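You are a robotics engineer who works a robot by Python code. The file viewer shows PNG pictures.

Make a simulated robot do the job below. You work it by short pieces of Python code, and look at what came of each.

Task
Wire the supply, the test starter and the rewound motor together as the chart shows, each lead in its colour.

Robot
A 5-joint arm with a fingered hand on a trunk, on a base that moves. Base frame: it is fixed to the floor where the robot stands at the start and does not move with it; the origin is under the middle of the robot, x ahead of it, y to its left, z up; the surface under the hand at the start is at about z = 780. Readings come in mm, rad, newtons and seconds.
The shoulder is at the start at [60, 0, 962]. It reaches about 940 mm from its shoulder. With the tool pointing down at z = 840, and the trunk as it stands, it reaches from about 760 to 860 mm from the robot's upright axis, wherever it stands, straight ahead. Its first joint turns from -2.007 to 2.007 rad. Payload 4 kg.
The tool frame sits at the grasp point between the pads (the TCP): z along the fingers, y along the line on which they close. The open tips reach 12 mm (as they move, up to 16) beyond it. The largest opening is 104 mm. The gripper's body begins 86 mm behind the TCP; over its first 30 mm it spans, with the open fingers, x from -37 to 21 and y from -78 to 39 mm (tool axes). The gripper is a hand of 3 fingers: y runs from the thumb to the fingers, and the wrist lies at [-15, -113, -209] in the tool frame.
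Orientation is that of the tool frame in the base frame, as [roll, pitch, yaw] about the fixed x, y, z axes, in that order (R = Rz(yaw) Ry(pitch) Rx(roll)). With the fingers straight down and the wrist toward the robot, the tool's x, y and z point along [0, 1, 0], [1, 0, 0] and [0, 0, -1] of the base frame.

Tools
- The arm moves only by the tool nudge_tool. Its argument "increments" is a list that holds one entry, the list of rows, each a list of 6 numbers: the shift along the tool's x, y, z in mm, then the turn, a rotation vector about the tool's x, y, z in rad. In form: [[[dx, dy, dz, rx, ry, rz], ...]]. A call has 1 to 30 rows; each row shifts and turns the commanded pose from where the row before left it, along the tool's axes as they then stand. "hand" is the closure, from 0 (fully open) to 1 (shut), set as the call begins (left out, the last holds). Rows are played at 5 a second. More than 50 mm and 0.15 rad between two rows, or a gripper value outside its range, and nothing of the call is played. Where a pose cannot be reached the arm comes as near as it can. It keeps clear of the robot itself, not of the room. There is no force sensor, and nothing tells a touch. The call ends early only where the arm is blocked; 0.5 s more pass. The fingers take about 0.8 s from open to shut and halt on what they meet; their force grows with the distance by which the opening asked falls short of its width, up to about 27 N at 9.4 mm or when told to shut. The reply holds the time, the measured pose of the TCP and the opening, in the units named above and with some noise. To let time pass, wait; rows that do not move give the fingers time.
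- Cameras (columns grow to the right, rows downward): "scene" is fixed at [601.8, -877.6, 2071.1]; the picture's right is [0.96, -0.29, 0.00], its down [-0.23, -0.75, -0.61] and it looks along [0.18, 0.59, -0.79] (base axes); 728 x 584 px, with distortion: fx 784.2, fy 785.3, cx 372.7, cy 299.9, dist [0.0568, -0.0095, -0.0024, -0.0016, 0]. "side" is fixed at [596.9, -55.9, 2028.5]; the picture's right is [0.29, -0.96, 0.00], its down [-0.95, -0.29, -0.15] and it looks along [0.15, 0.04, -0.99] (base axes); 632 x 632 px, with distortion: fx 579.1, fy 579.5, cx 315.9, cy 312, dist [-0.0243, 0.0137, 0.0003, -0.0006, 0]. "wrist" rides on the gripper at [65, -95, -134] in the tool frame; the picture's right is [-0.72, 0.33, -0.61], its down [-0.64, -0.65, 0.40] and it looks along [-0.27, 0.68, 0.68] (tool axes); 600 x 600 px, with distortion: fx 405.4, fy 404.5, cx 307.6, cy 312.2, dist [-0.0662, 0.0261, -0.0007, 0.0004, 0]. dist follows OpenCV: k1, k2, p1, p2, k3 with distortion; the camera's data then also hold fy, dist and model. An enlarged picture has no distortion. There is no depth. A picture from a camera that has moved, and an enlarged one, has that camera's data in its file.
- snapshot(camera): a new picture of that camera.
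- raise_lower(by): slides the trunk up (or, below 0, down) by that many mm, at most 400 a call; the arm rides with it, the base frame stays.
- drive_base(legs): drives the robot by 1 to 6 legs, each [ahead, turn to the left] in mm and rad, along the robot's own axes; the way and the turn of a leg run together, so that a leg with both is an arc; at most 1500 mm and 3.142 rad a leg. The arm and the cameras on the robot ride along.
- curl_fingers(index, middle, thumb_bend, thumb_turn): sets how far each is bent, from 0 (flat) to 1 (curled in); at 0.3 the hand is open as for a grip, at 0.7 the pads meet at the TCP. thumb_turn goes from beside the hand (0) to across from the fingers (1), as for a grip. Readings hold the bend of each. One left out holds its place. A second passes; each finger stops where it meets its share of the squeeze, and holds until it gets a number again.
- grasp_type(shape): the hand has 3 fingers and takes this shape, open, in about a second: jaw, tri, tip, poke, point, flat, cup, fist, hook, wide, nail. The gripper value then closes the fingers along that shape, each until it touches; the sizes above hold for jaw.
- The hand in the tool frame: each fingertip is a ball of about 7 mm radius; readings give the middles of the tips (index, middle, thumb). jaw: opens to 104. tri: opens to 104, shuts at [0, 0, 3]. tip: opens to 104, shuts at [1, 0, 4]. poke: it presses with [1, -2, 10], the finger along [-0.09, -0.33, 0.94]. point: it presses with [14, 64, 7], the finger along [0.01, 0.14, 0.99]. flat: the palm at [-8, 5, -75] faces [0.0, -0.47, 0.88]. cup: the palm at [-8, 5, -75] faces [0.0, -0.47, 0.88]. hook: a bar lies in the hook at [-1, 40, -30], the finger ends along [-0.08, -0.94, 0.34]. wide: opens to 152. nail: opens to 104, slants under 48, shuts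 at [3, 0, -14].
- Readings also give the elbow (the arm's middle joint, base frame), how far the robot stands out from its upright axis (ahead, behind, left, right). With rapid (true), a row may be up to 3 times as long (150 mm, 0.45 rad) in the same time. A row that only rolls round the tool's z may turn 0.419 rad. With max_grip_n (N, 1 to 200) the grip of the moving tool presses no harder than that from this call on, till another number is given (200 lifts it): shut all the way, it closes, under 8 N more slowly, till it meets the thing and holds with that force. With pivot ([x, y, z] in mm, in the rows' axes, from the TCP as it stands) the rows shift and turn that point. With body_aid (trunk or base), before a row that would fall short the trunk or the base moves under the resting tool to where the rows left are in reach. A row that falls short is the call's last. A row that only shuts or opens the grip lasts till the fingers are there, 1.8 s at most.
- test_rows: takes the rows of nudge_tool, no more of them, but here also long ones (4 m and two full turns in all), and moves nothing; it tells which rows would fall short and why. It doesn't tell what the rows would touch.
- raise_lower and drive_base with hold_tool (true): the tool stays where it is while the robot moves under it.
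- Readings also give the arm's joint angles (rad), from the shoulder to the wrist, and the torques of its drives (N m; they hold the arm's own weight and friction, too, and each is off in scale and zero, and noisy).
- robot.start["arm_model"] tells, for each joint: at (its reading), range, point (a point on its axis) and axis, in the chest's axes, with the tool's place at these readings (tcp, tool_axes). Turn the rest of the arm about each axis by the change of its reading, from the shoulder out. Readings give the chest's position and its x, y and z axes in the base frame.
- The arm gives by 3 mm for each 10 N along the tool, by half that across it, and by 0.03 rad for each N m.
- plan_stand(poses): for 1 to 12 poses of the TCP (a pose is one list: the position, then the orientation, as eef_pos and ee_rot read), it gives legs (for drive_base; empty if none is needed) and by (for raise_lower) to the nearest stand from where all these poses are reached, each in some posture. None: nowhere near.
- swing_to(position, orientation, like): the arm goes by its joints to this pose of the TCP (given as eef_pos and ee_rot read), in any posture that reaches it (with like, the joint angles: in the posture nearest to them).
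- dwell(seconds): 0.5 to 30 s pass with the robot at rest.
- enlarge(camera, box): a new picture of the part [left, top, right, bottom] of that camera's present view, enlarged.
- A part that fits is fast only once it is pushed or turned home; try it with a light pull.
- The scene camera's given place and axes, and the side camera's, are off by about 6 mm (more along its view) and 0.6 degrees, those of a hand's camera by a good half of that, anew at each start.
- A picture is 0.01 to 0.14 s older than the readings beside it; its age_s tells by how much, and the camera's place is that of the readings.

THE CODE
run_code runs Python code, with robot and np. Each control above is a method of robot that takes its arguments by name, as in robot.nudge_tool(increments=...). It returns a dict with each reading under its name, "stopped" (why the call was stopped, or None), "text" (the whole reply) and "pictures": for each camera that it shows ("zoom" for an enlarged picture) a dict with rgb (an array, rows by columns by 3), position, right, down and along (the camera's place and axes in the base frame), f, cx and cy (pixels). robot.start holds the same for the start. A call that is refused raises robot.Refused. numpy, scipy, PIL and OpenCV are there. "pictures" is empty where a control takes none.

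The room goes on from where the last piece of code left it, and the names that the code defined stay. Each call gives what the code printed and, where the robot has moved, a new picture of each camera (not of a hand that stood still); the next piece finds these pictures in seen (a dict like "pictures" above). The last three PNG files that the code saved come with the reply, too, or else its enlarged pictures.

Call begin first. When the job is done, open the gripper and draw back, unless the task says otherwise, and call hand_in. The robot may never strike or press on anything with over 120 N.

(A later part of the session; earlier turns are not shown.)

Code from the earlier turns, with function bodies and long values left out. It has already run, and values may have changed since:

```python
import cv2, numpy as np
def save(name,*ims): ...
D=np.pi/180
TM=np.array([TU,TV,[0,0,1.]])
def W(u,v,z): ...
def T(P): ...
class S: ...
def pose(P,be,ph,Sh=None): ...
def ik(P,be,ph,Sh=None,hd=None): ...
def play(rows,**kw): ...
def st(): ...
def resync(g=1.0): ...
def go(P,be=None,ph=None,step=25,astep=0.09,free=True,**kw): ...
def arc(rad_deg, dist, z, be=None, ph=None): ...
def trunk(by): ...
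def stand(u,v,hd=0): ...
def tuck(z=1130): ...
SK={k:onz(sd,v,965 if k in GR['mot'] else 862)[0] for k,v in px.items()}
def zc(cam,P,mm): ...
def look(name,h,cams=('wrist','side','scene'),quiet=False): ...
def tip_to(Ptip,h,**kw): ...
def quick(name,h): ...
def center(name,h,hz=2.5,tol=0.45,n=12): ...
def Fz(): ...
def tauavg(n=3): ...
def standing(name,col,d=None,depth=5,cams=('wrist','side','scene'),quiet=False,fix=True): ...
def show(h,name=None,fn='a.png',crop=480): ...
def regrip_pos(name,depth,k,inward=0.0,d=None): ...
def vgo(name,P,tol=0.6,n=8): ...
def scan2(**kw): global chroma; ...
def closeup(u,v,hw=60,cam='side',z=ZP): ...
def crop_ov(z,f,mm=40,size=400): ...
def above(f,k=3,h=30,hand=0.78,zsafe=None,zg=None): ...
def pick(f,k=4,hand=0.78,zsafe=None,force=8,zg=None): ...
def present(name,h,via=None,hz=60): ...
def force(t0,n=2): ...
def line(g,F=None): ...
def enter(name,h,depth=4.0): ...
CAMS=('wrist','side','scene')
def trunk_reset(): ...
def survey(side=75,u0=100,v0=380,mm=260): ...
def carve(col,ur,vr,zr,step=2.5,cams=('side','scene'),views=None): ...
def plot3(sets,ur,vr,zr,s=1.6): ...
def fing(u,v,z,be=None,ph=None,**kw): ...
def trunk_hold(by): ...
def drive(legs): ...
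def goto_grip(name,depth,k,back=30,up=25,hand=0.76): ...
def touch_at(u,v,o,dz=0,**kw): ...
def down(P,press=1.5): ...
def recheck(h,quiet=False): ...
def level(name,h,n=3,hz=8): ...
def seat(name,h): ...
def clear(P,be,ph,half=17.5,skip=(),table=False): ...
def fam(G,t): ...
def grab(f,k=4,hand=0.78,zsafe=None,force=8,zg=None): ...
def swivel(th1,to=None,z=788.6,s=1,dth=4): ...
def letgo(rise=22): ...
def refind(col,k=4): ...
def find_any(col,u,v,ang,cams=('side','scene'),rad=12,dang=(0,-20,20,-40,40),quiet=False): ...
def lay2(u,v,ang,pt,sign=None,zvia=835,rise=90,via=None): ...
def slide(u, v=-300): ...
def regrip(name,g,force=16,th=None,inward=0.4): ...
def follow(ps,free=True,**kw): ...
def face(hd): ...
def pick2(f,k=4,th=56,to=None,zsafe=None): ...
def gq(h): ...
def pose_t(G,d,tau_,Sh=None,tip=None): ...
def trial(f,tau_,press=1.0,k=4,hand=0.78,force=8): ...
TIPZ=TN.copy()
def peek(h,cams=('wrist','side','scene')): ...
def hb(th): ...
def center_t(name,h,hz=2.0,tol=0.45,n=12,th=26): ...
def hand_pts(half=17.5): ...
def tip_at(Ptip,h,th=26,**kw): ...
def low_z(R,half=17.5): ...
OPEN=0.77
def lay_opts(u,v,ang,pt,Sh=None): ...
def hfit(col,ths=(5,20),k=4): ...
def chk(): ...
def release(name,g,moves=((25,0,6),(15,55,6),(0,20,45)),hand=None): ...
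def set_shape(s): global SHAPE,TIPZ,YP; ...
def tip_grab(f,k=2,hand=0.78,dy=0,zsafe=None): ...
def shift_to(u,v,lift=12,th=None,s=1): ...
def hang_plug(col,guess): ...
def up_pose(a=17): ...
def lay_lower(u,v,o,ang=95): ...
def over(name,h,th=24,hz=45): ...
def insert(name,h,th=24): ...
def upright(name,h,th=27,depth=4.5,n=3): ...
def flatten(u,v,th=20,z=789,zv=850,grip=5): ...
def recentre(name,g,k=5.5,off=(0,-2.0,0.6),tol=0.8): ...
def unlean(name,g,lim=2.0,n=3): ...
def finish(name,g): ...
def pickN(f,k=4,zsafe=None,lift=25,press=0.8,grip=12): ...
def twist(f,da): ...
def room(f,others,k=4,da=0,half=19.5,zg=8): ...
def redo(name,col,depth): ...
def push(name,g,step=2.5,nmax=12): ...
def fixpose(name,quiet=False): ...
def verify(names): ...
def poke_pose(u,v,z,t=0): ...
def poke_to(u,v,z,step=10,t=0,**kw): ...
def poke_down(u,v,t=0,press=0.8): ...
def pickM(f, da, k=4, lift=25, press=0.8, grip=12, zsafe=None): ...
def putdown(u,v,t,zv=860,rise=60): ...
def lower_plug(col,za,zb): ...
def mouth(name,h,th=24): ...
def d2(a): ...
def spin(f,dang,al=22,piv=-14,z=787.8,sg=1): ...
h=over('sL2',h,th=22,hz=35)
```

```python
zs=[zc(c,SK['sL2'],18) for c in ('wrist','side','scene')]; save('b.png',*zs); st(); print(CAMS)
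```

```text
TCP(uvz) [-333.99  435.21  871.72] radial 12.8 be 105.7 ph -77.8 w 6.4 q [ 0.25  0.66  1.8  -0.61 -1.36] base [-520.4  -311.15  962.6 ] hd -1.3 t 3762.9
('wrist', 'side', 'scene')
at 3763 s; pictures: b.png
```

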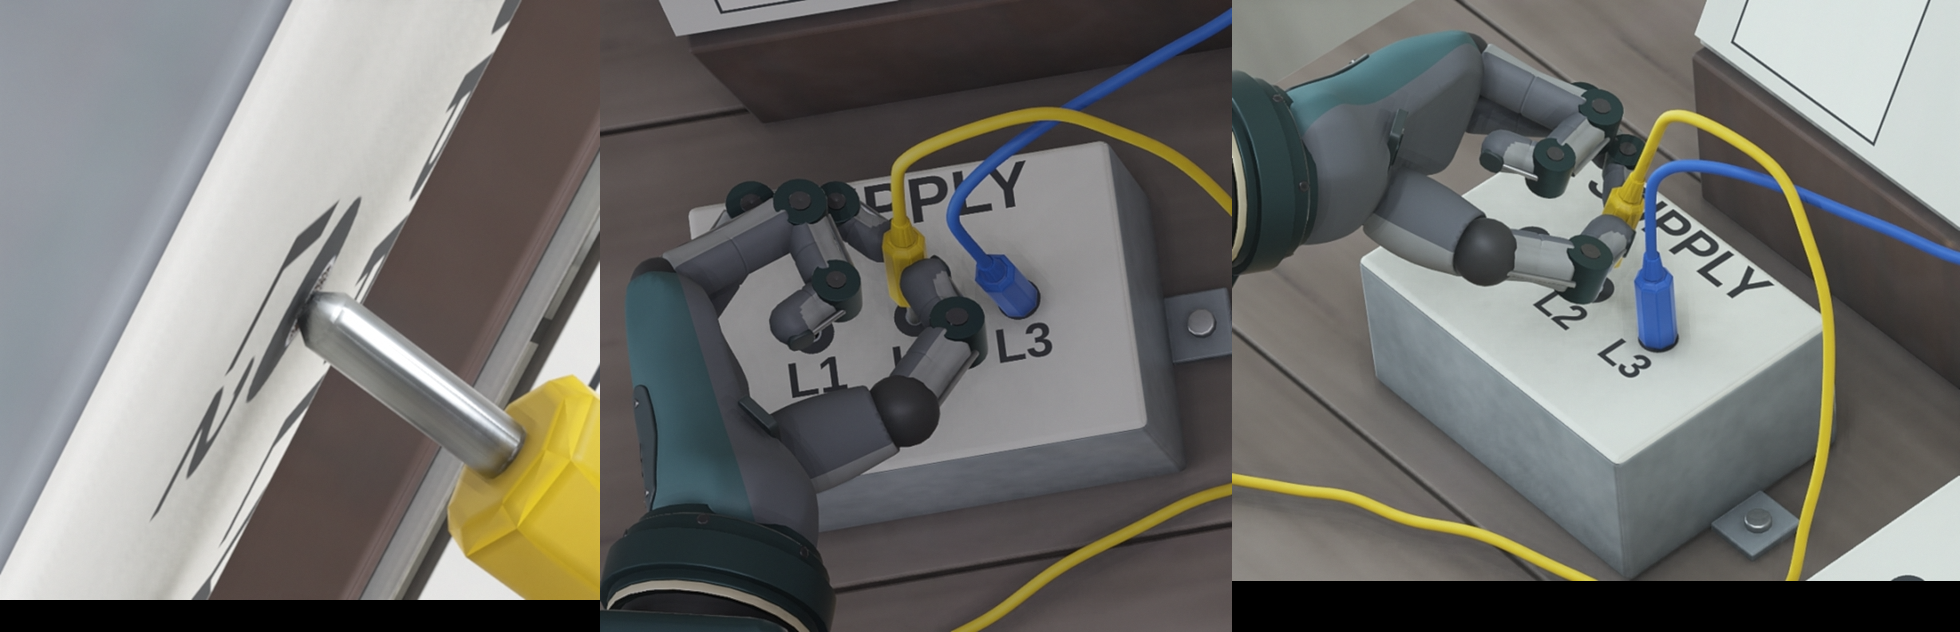

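```python
trunk(6); resync(0.5)
h=hfit('y',(0,-10))
tip_at(SK['sL2']+[0,0,8],h,24,step=4); h=look('sL2',h,cams=CAMS)
h=mouth('sL2',h,24); show(h,'sL2')
```

```text
held theta 4.4 y -0.01 k 4.6 out 2.4 w 6.4 58
fixpose ['sL1', 'sL2'] d [-0.17  0.21 -0.08] [ 0.02  0.01 -0.01] rms 0.02
held: theta -1.3 pt [ 1.   -0.08 -0.02] k 5.1 off [-0.2  -2.76  1.32] tt [ 38.1   -5.7  -14.08] [56, 43, 30] 122 dil [-0.18 -0.03 -0.03]
sL2 tip-socket [-1.61 -5.9   9.72] tilt [-16.68 -18.52] w 6.4 P-Pc [-0.04 -0.29  0.05]
sL2 tip-socket [-0.01  0.05  7.1 ] tilt [-16.68 -18.54] w 6.4 P-Pc [0.1  0.05 1.15]
  e [0.64 0.66 5.38]
  e [-0.07  0.07  3.25]
sL2 tip-socket [0.03 0.47 3.16] tilt [-16.49 -17.86] w 6.4 P-Pc [0.68 0.75 1.62]
sL2 tip-socket [-0.24 -0.21 -1.57] tilt [-17.14 -18.72] w 6.0 P-Pc [0.61 0.8  1.71]
F [-0.42  1.01 -0.32]
at 3772 s; pictures: scene, wrist, side, a.png
```

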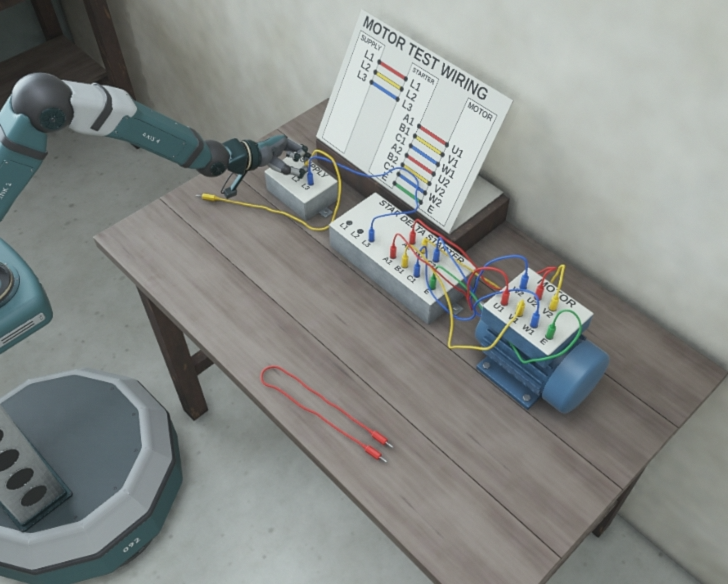

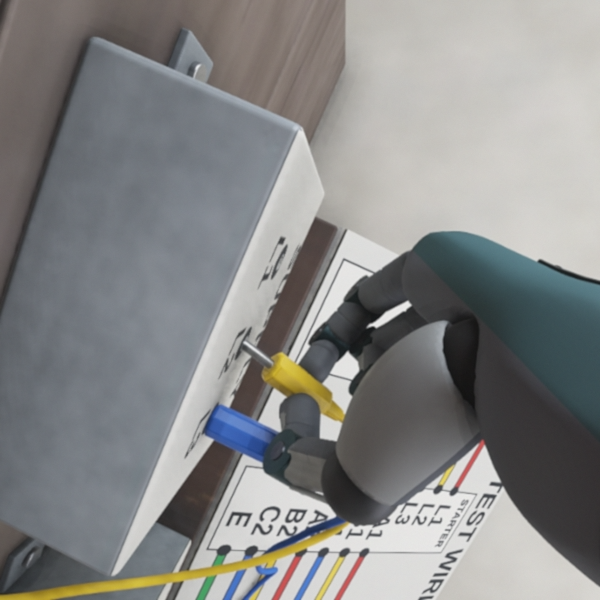

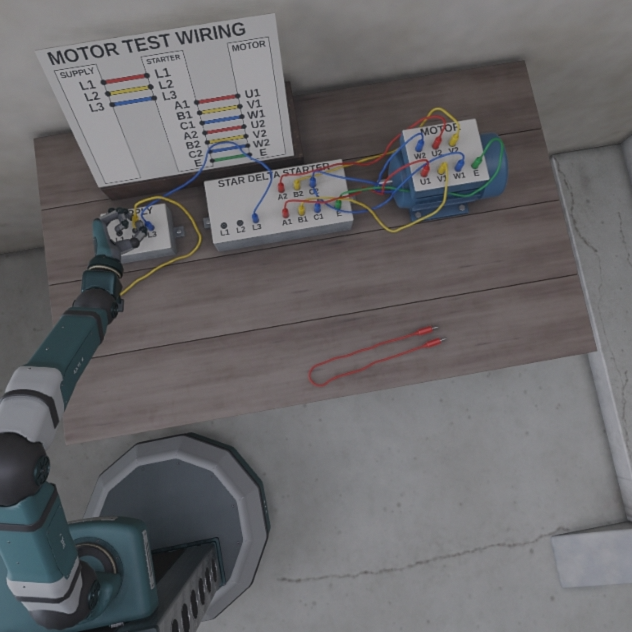

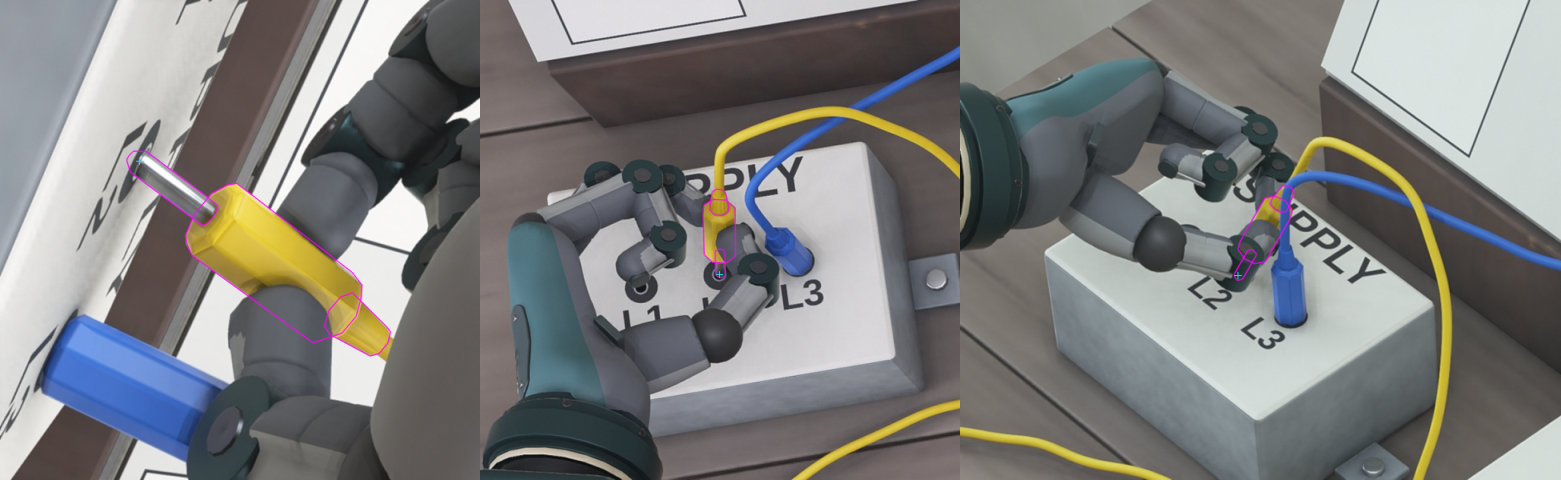

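```python
g=upright('sL2',h,n=4); g,ok=finish('sL2',g); print(ok); show(g,'sL2',fn='c.png')
```

```text
depth 2.8 tilt [-13.  -14.6] k 5.1 off [-0.3 -3.1  1.3] [54, 35, 26] 106 w 6.1 F [0.7 2.2 0.7] give 1.4
  depth 2.9 tilt [ -9.4 -11.2] k 4.9 off [-0.5 -2.9  1.6] [57, 34, 38] 125 w 5.7 F [0.5 0.6 2.8] give 1.8
  depth 3.3 tilt [-4.  -7.1] k 4.6 off [-0.6 -2.6  1.2] [56, 28, 47] 124 w 5.7 F [1.3 2.1 3.3] give 1.4
  depth 4.9 tilt [ 0.6 -2.1] k 5.0 off [-0.7 -2.4  1.2] [63, 28, 51] 136 w 5.3 F [1.4 2.2 2.4] give 0.7
  depth 4.9 tilt [ 0.4 -1.3] k 4.6 off [-0.7 -2.5  1.2] [61, 30, 49] 133 w 5.4 F None give 0.3
  depth 5.5 tilt [ 1.4 -1.2] k 4.2 off [-0.7 -2.5  1.1] [59, 29, 52] 134 w 5.4 F [0.4 1.5 2.8] give 1.8
  depth 8.5 tilt [ 1.4 -1.5] k 4.2 off [-0.7 -2.4  1.2] [61, 27, 51] 135 w 5.4 F [0.4 1.5 2.6] give 1.1
  depth 9.8 tilt [ 0.4 -1.1] k 3.8 off [-0.6 -2.5  1. ] [60, 28, 51] 135 w 5.9 F [-0.3  2.   4.9] give 2.0
  depth 10.4 tilt [ 1.7 -1.8] k 3.4 off [-0.8 -2.2  1.3] [60, 28, 51] 132 w 6.2 F [0.7 2.4 7.4] give 3.5
  depth 11.2 tilt [ 1.1 -1.9] k 2.9 off [-0.7 -2.2  1.2] [59, 29, 50] 131 w 6.5 F [0.  2.3 7.9] give 4.7
  depth 11.7 tilt [ 1.6 -1.2] k 2.7 off [-0.8 -2.2  1.3] [58, 29, 52] 134 w 6.5 F [ 1.1  1.7 11.1] give 6.5
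  depth 15.7 tilt [ 1.3 -1. ] k 2.7 off [-0.8 -2.2  1.4] [56, 28, 51] 133 w 6.3 F [ 0.2  0.2 10. ] give 5.1
True
at 3800 s; pictures: scene, wrist, side, c.png
```

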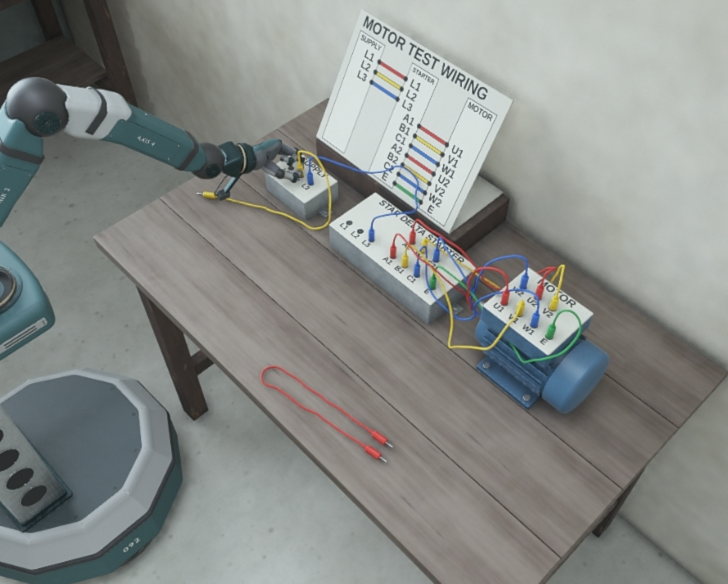

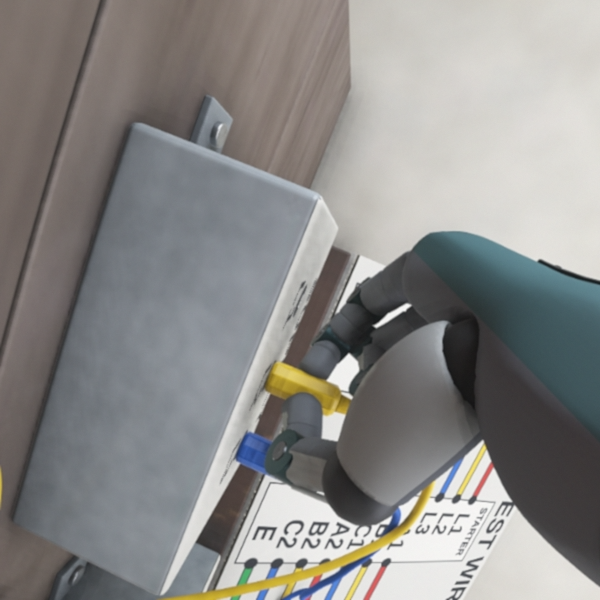

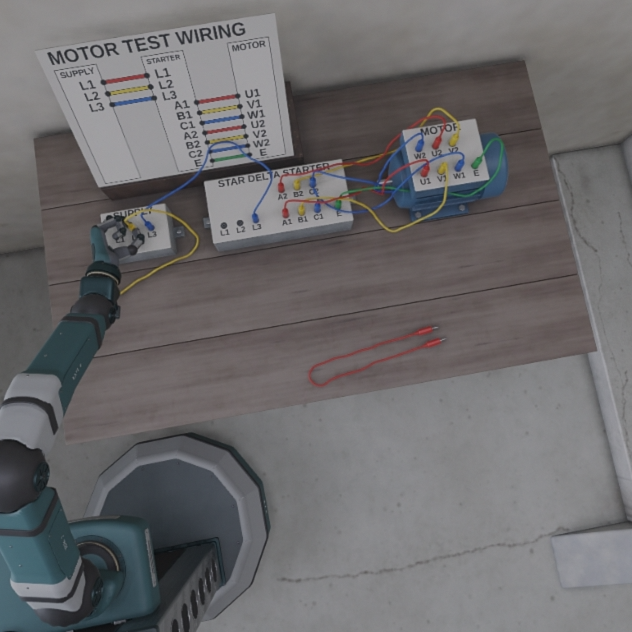

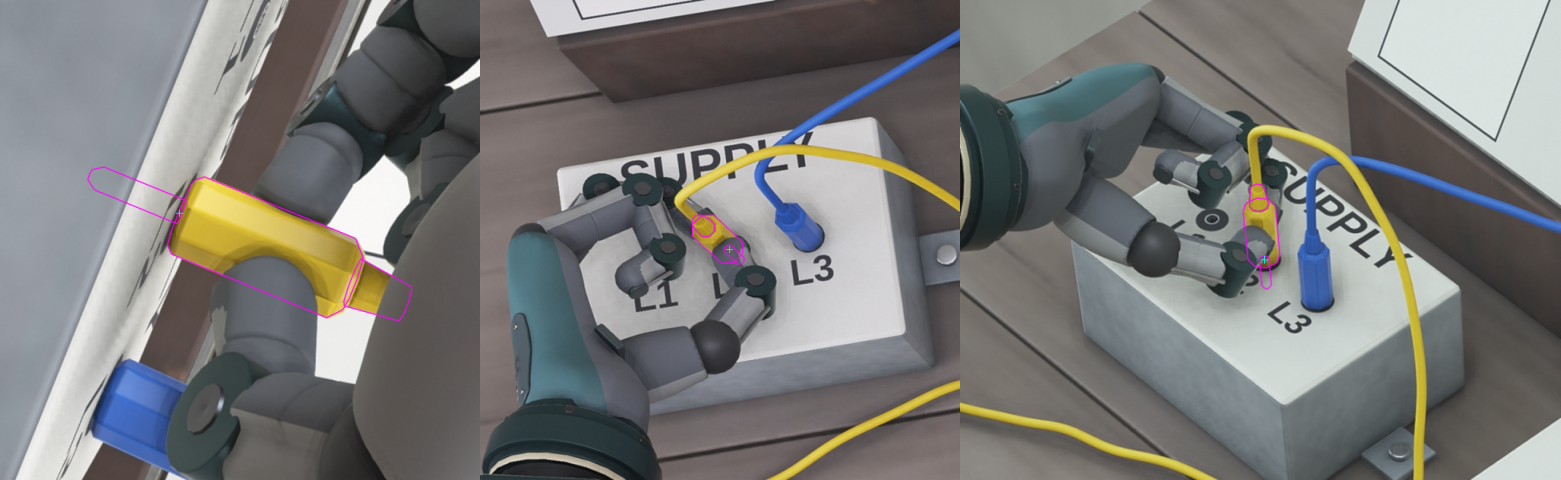

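```python
t=release('sL2',g,moves=((25,0,8),(15,25,25),(0,20,40))); trunk_reset()
p=T(S.Pc); go(W(p[0]-10,p[1]-40,1030),step=20); tuck()
f=find_any('y',-455,262,-115,rad=25); save('b.png',*f['views']); st()
```

```text
pull test: depth 15.8 give 0.3
sL2 final depth 15.8 [ 0.45 -0.8 ] [84, 53, 70]
y C [-425.41  287.63  786.5 ] ang -117.0 [27, 13] 40 med 0.02
TCP(uvz) [-533.92  249.28 1131.4 ] radial 0.5 be 135.1 ph -0.1 w 24.0 q [ 0.03 -0.1   1.72  0.73  0.  ] base [-521.29 -310.93  961.6 ] hd -1.3 t 3814.8
at 3815 s; pictures: scene, wrist, side, b.png
```

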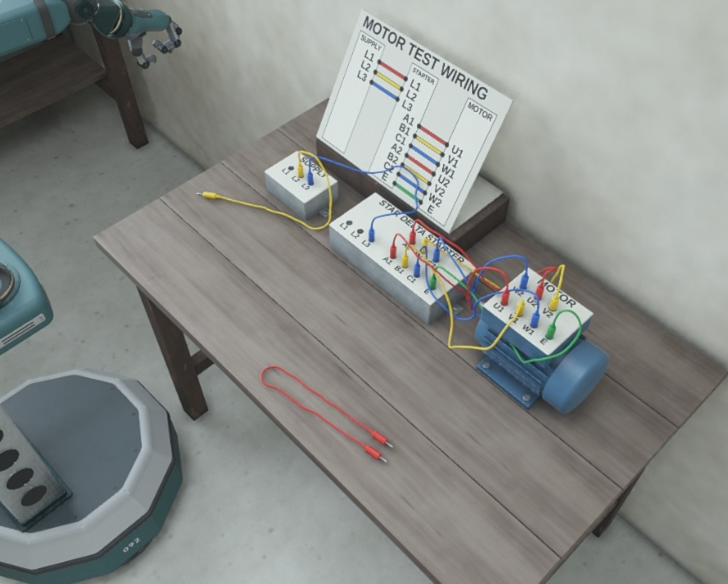

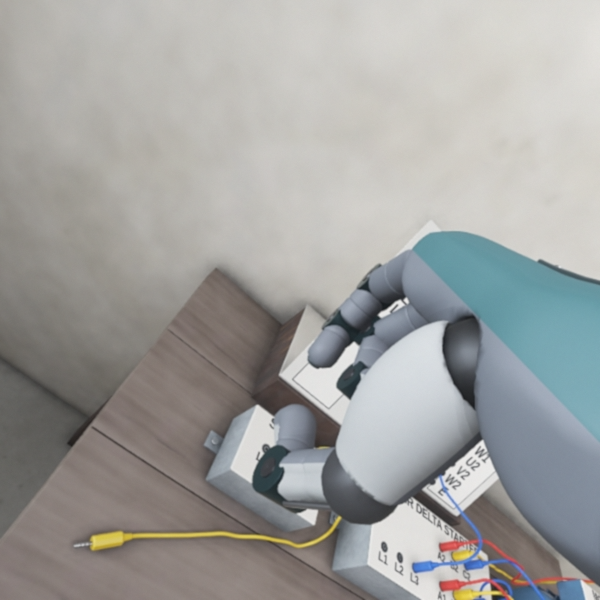

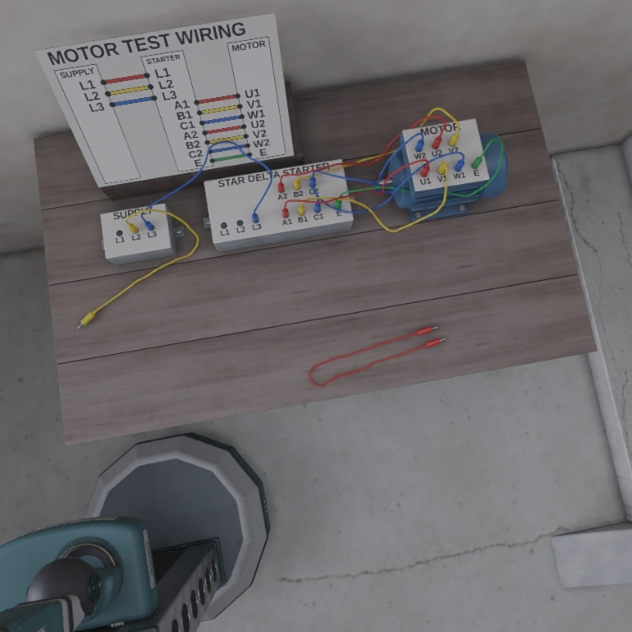

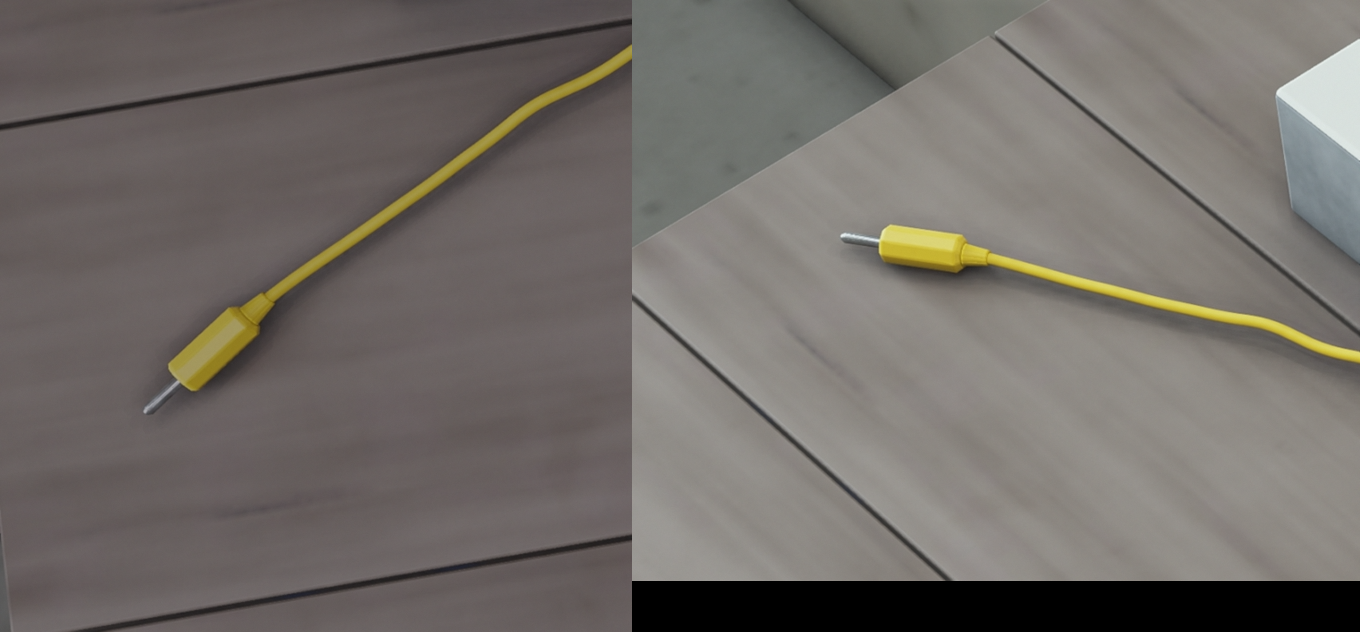

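```python
f=find_any('y',-490,250,-125,rad=15)
stand(-290,-330,0)
f=find_any('y',*T(f['C'])[:2],f['ang']); print(room(f,[])); print(room(f,[],da=12))
```

```text
y C [-490.21  256.6   786.5 ] ang -125.3 [86, 52] 122 med 0.08
TCP(uvz) [-282.59  230.   1134.6 ] radial 2.3 be 135.0 ph 0.0 w 24.0 q [ 0.03 -0.1   1.71  0.74 -0.  ] base [-289.73 -331.02  962.2 ] hd 0.9 t 3824.9
y C [-490.29  256.54  786.5 ] ang -125.4 [76, 53] 113 med 0.08
('theta -12 s 1', [], 'table 1.4', True)
('theta -3 s 1', [], 'table 1.4', True)
at 3825 s; pictures: scene, wrist, side, 5855_zoom.png, 5859_zoom.png, 5860_zoom.png
```

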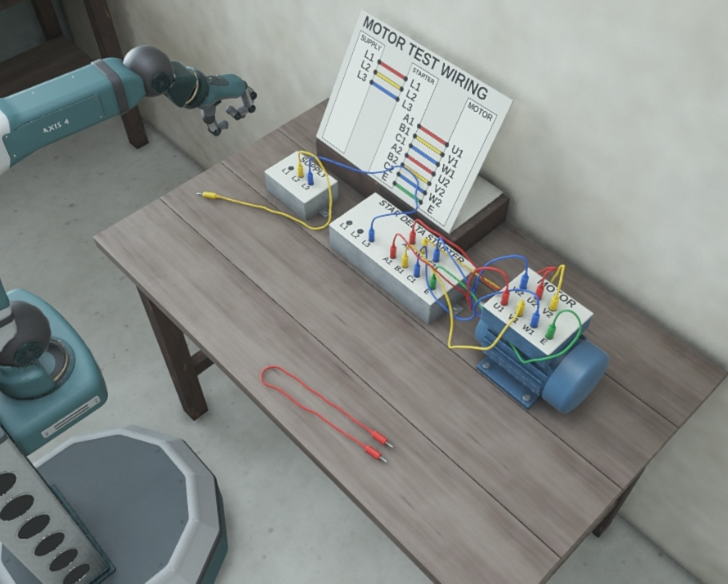

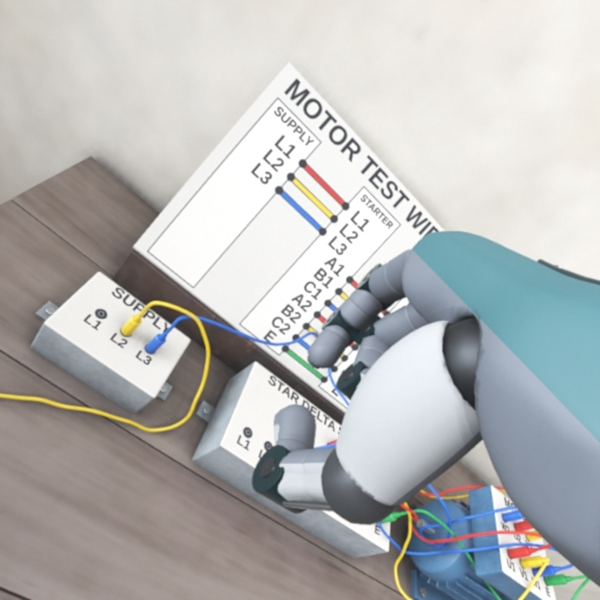

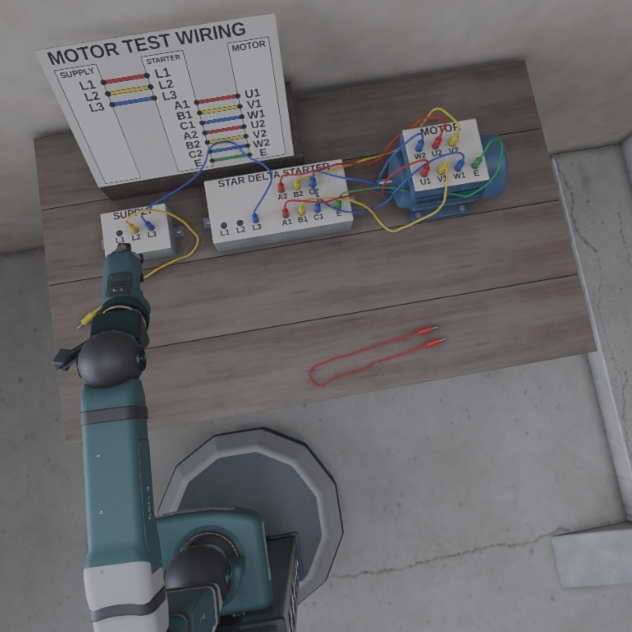

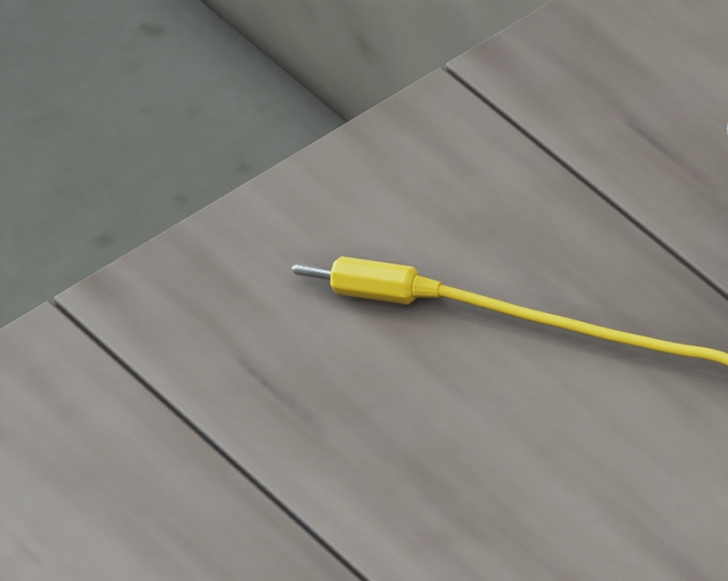

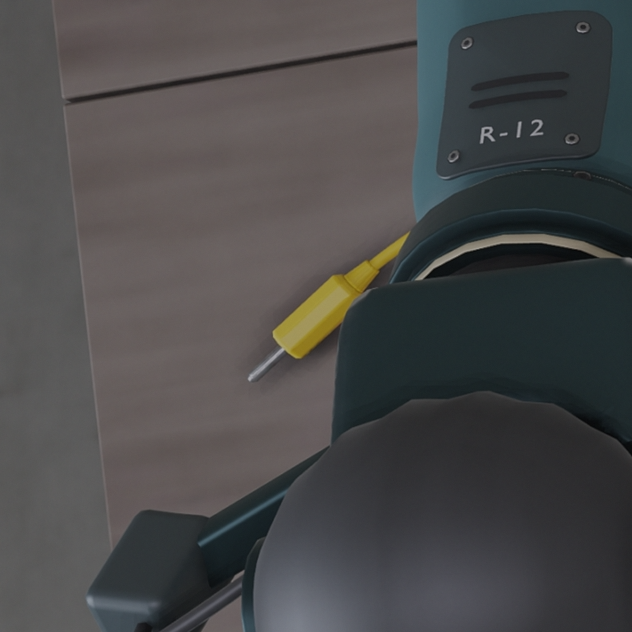

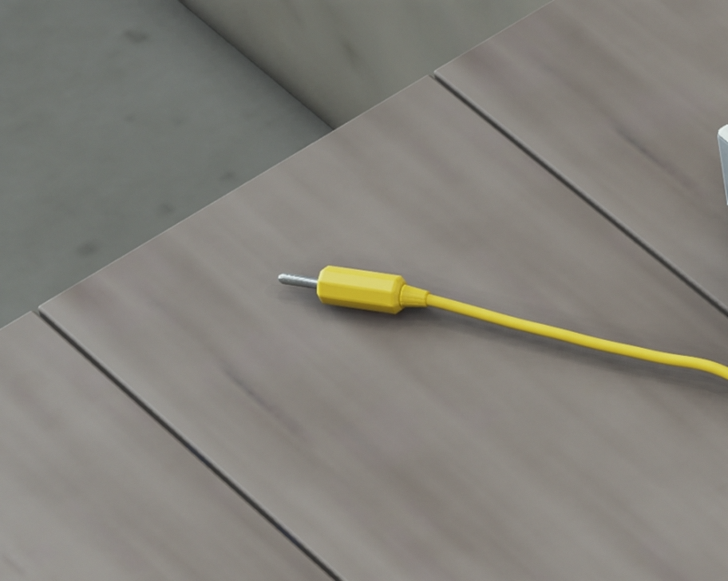

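```python
arc(-21,520,950,145*D,0)
h=pickM(f,14,4,lift=25)
save('c.png',h['pre'],zc('wrist',S.P+S.R@TIPZ,40)); st()
```

```text
pick theta -1.6 s 1.0 be 143.0 ph -2.8 q [-0.35  0.52  0.    1.94  0.    0.03 -0.05]
[('supply', 86.5, 8), ('sL2', 163.9, 8), ('sL3', 191.3, 8)]
wrist check [-0.57 -0.31  0.  ] [53] dy 0.5
down err [-0.25 -0.34  0.13] Fz 1.7
w 5.6 [6.7, 7.7, -13.6] [2.1, -14.3, -15.5]
held: theta -5.8 pt [ 0.92 -0.39 -0.09] k 5.5 off [-0.44 -1.52  2.06] tt [ 35.26 -15.72 -15.94] [48] 44 dil [-0.06]
TCP(uvz) [-484.74  263.16  799.4 ] radial -18.8 be 142.9 ph -2.9 w 5.6 q [-0.34  0.47  1.93  0.09 -0.05] base [-289.81 -330.97  962.2 ] hd 0.9 t 3839.2
at 3839 s; pictures: scene, wrist, side, c.png
```

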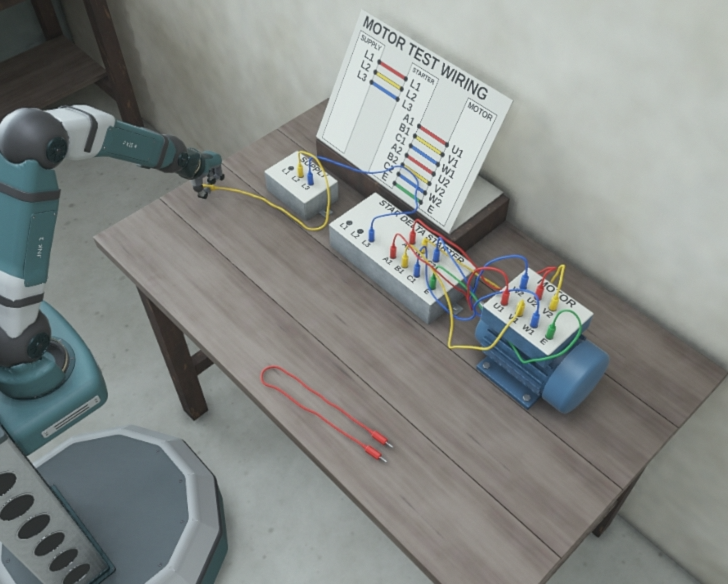

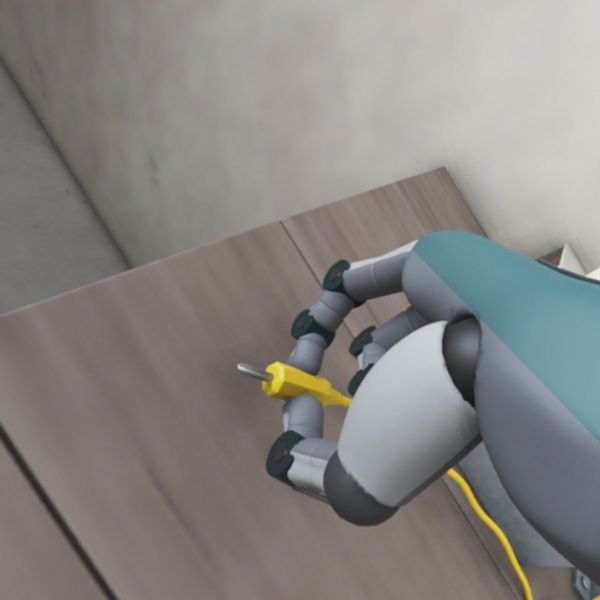

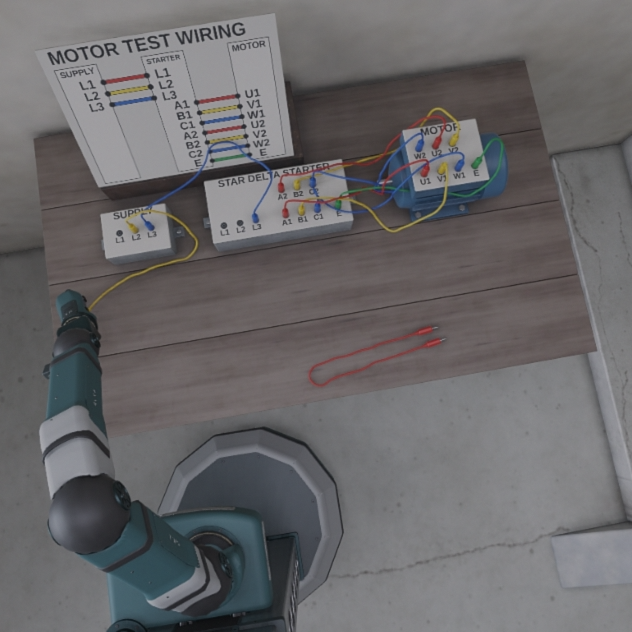

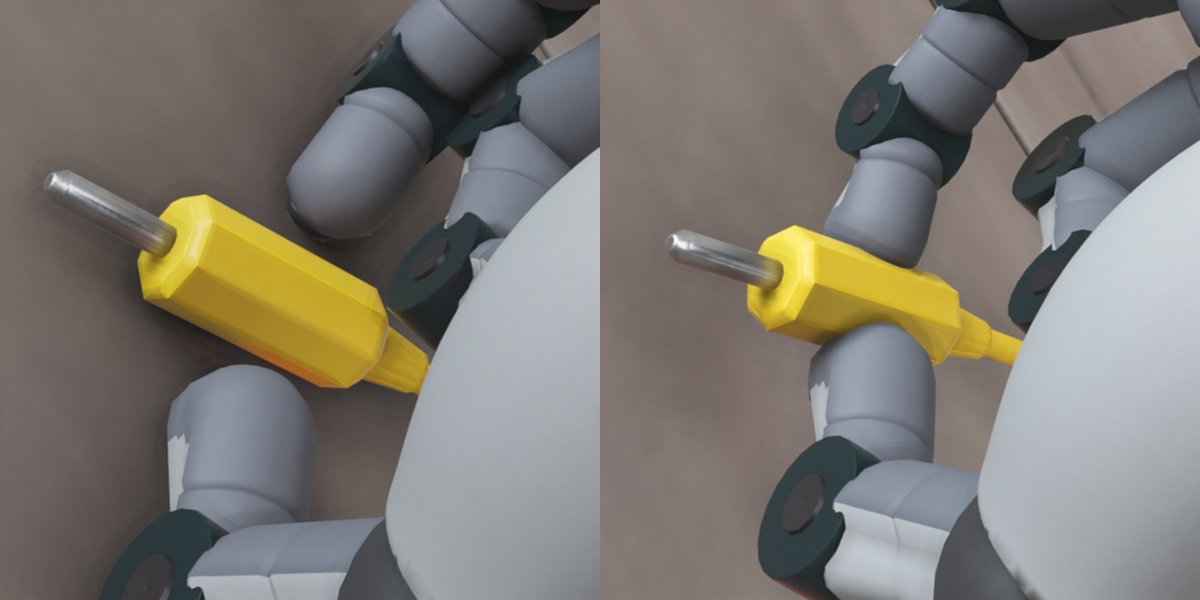

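```python
P,be,ph=fam(W(-450,235,789.5),0)
go(P+[0,0,12],be,ph,step=10); chk(); go(P,step=4,free=False)
play([[0]*6]*3,hand=OPEN); go(P+[0,0,22],step=8); go(P+[0,0,70])
f=find_any('y',-455,232,-125,cams=('wrist','scene'),rad=15); print(room(f,[])); save('d.png',*f['views'])
```

```text
y C [-454.16  229.05  786.5 ] ang -121.3 [72, 81] 145 med 0.07
('theta -11 s 1', [], 'table 1.4', True)
at 3845 s; pictures: scene, wrist, side, d.png
```

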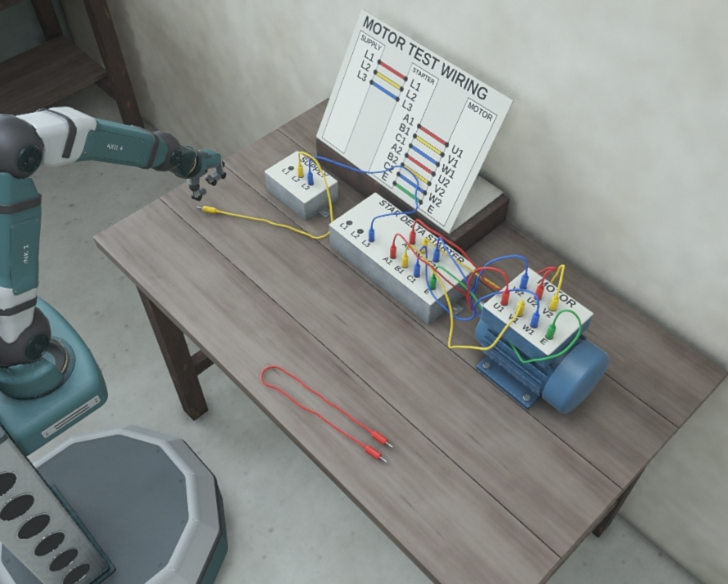

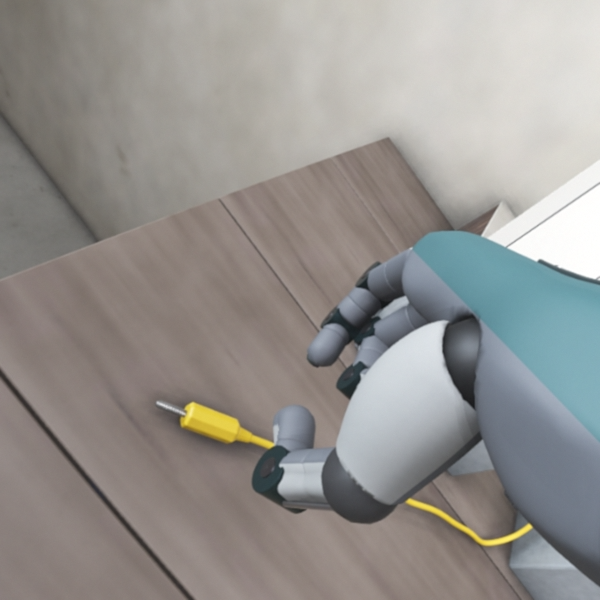

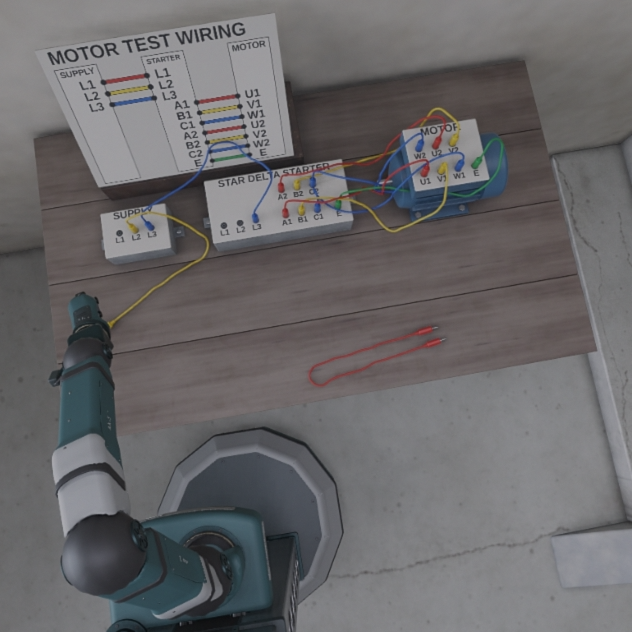

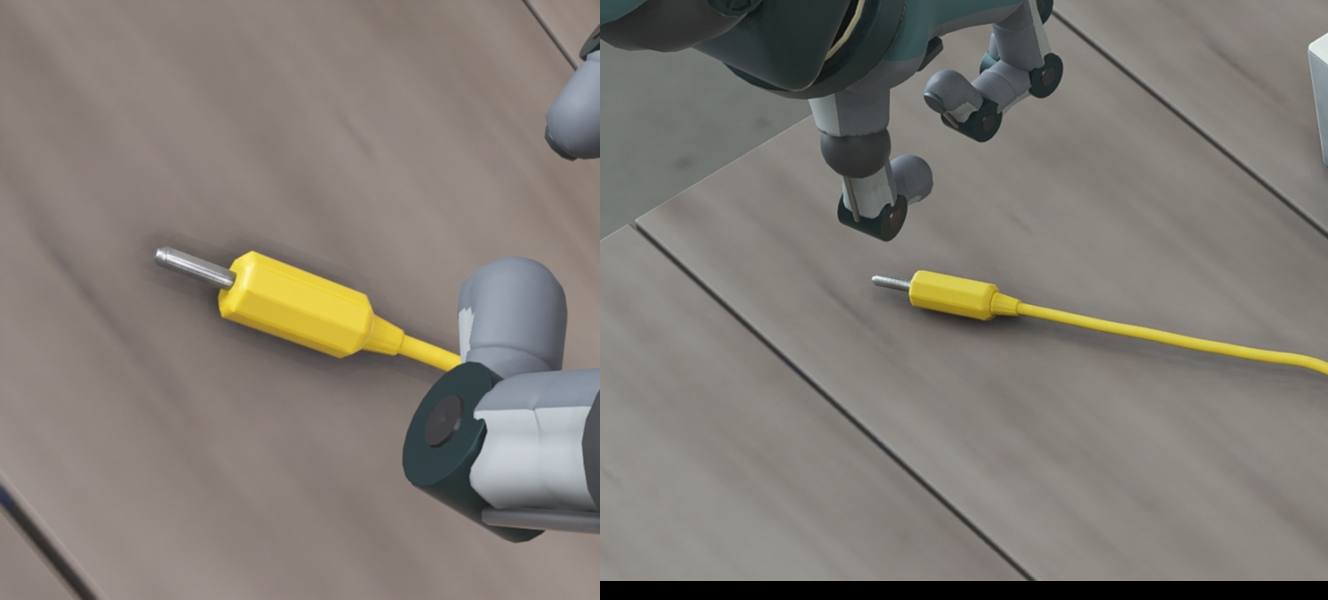

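```python
h=pickN(f,4,lift=25)
save('c.png',h['pre'],zc('wrist',S.P+S.R@TIPZ,40)); st()
```

```text
pick theta -10.7 s 1.0 be 141.7 ph -17.5 q [-0.31  0.44  0.    2.09  0.   -0.05 -0.3 ]
wrist check [0.92 1.   0.  ] [55] dy 0.2
down err [0.07 0.41 0.72] Fz 2.9
w 7.8 [4.4, 10.2, -14.2] [1.9, -13.5, -15.0]
held: theta -8.9 pt [ 0.99 -0.   -0.15] k 4.6 off [ 0.27 -1.97  1.77] tt [ 37.73  -2.07 -18.32] [54] 54 dil [-0.08]
TCP(uvz) [-446.93  233.51  798.4 ] radial -17.0 be 141.9 ph -17.3 w 7.8 q [-0.31  0.39  2.08  0.   -0.3 ] base [-289.81 -330.97  962.2 ] hd 0.9 t 3856.7
at 3857 s; pictures: scene, wrist, side, c.png
```

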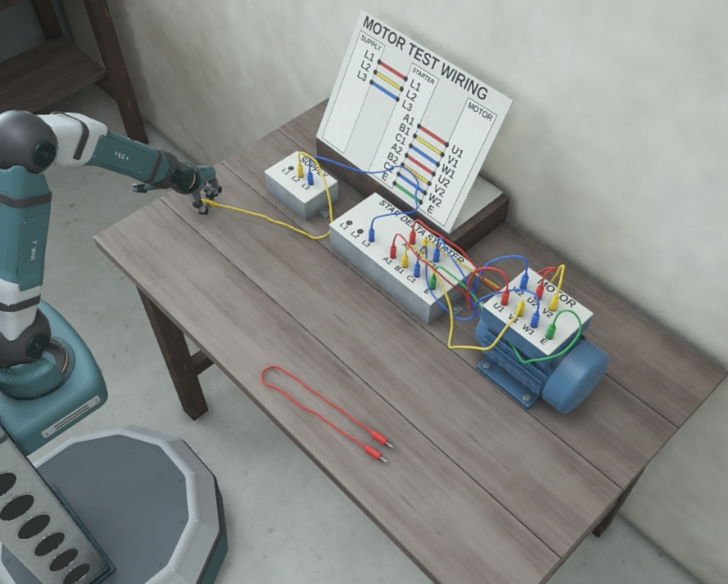

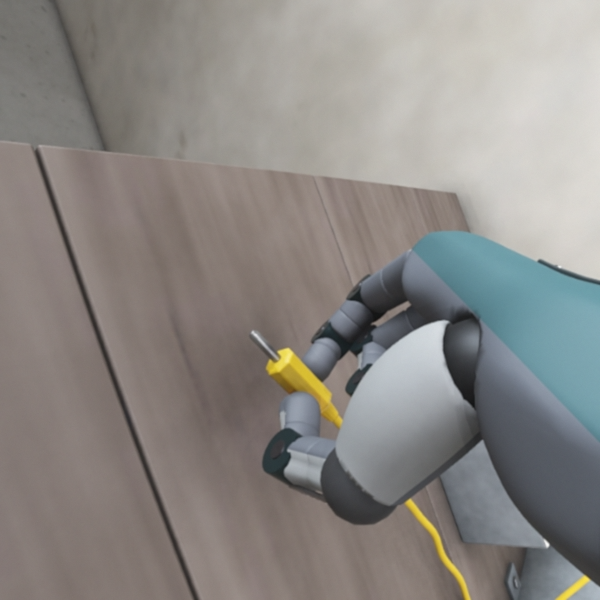

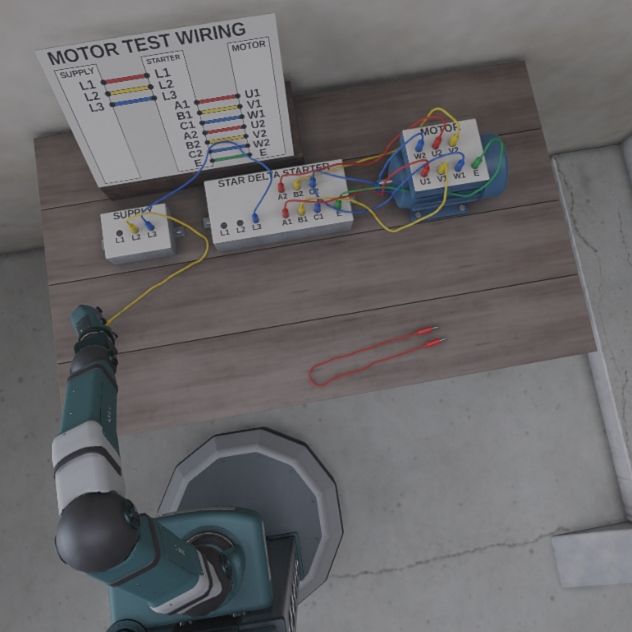

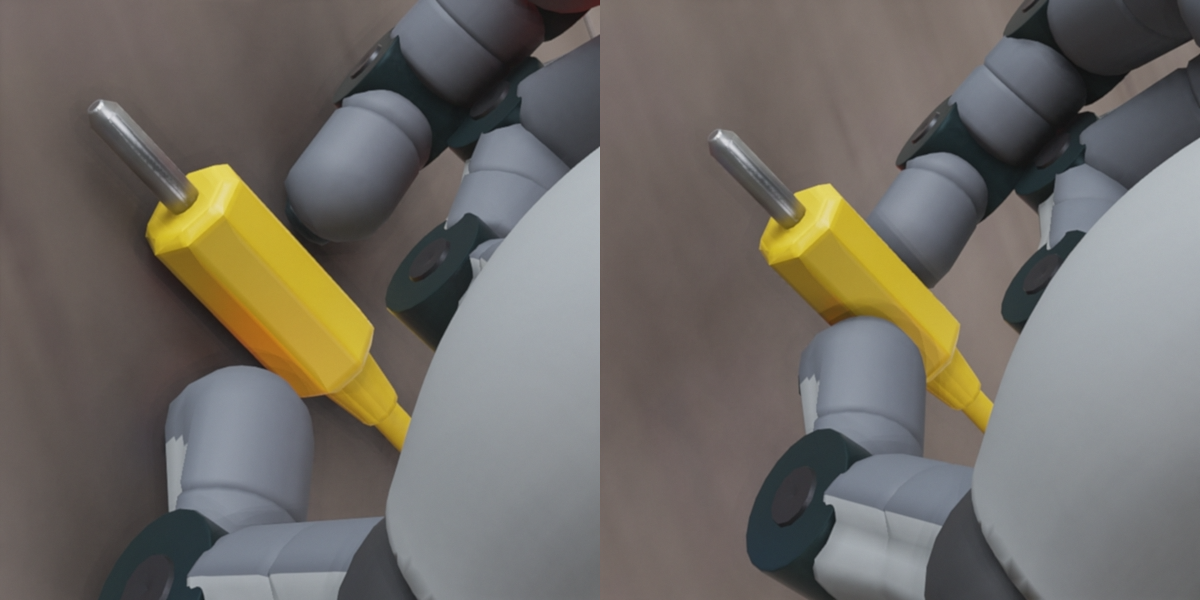

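```python
flatten(-410,200,th=24,z=788,zv=812)
h=hfit('y',(0,10,20)); save('b.png',zc('wrist',S.P+S.R@TIPZ,40)); st()
```

```text
flatten [('supply', 109.8, 4), ('sL2', 154.9, 4), ('sL3', 164.8, 4)] [-0.21  0.36  0.    2.34  0.   -0.31  0.64]
('supply', 94.0, 4)
err [0.29 1.61 0.37]
  held theta 2.3 y -0.08 k 5.1 out 1.9 w 7.5 56
TCP(uvz) [-415.03  202.13  812.9 ] radial -11.0 be 136.8 ph 36.6 w 7.5 q [-0.21  0.26  2.33 -0.2   0.64] base [-289.77 -331.11  962.2 ] hd 0.9 t 3865.2
at 3865 s; pictures: scene, wrist, side, b.png
```

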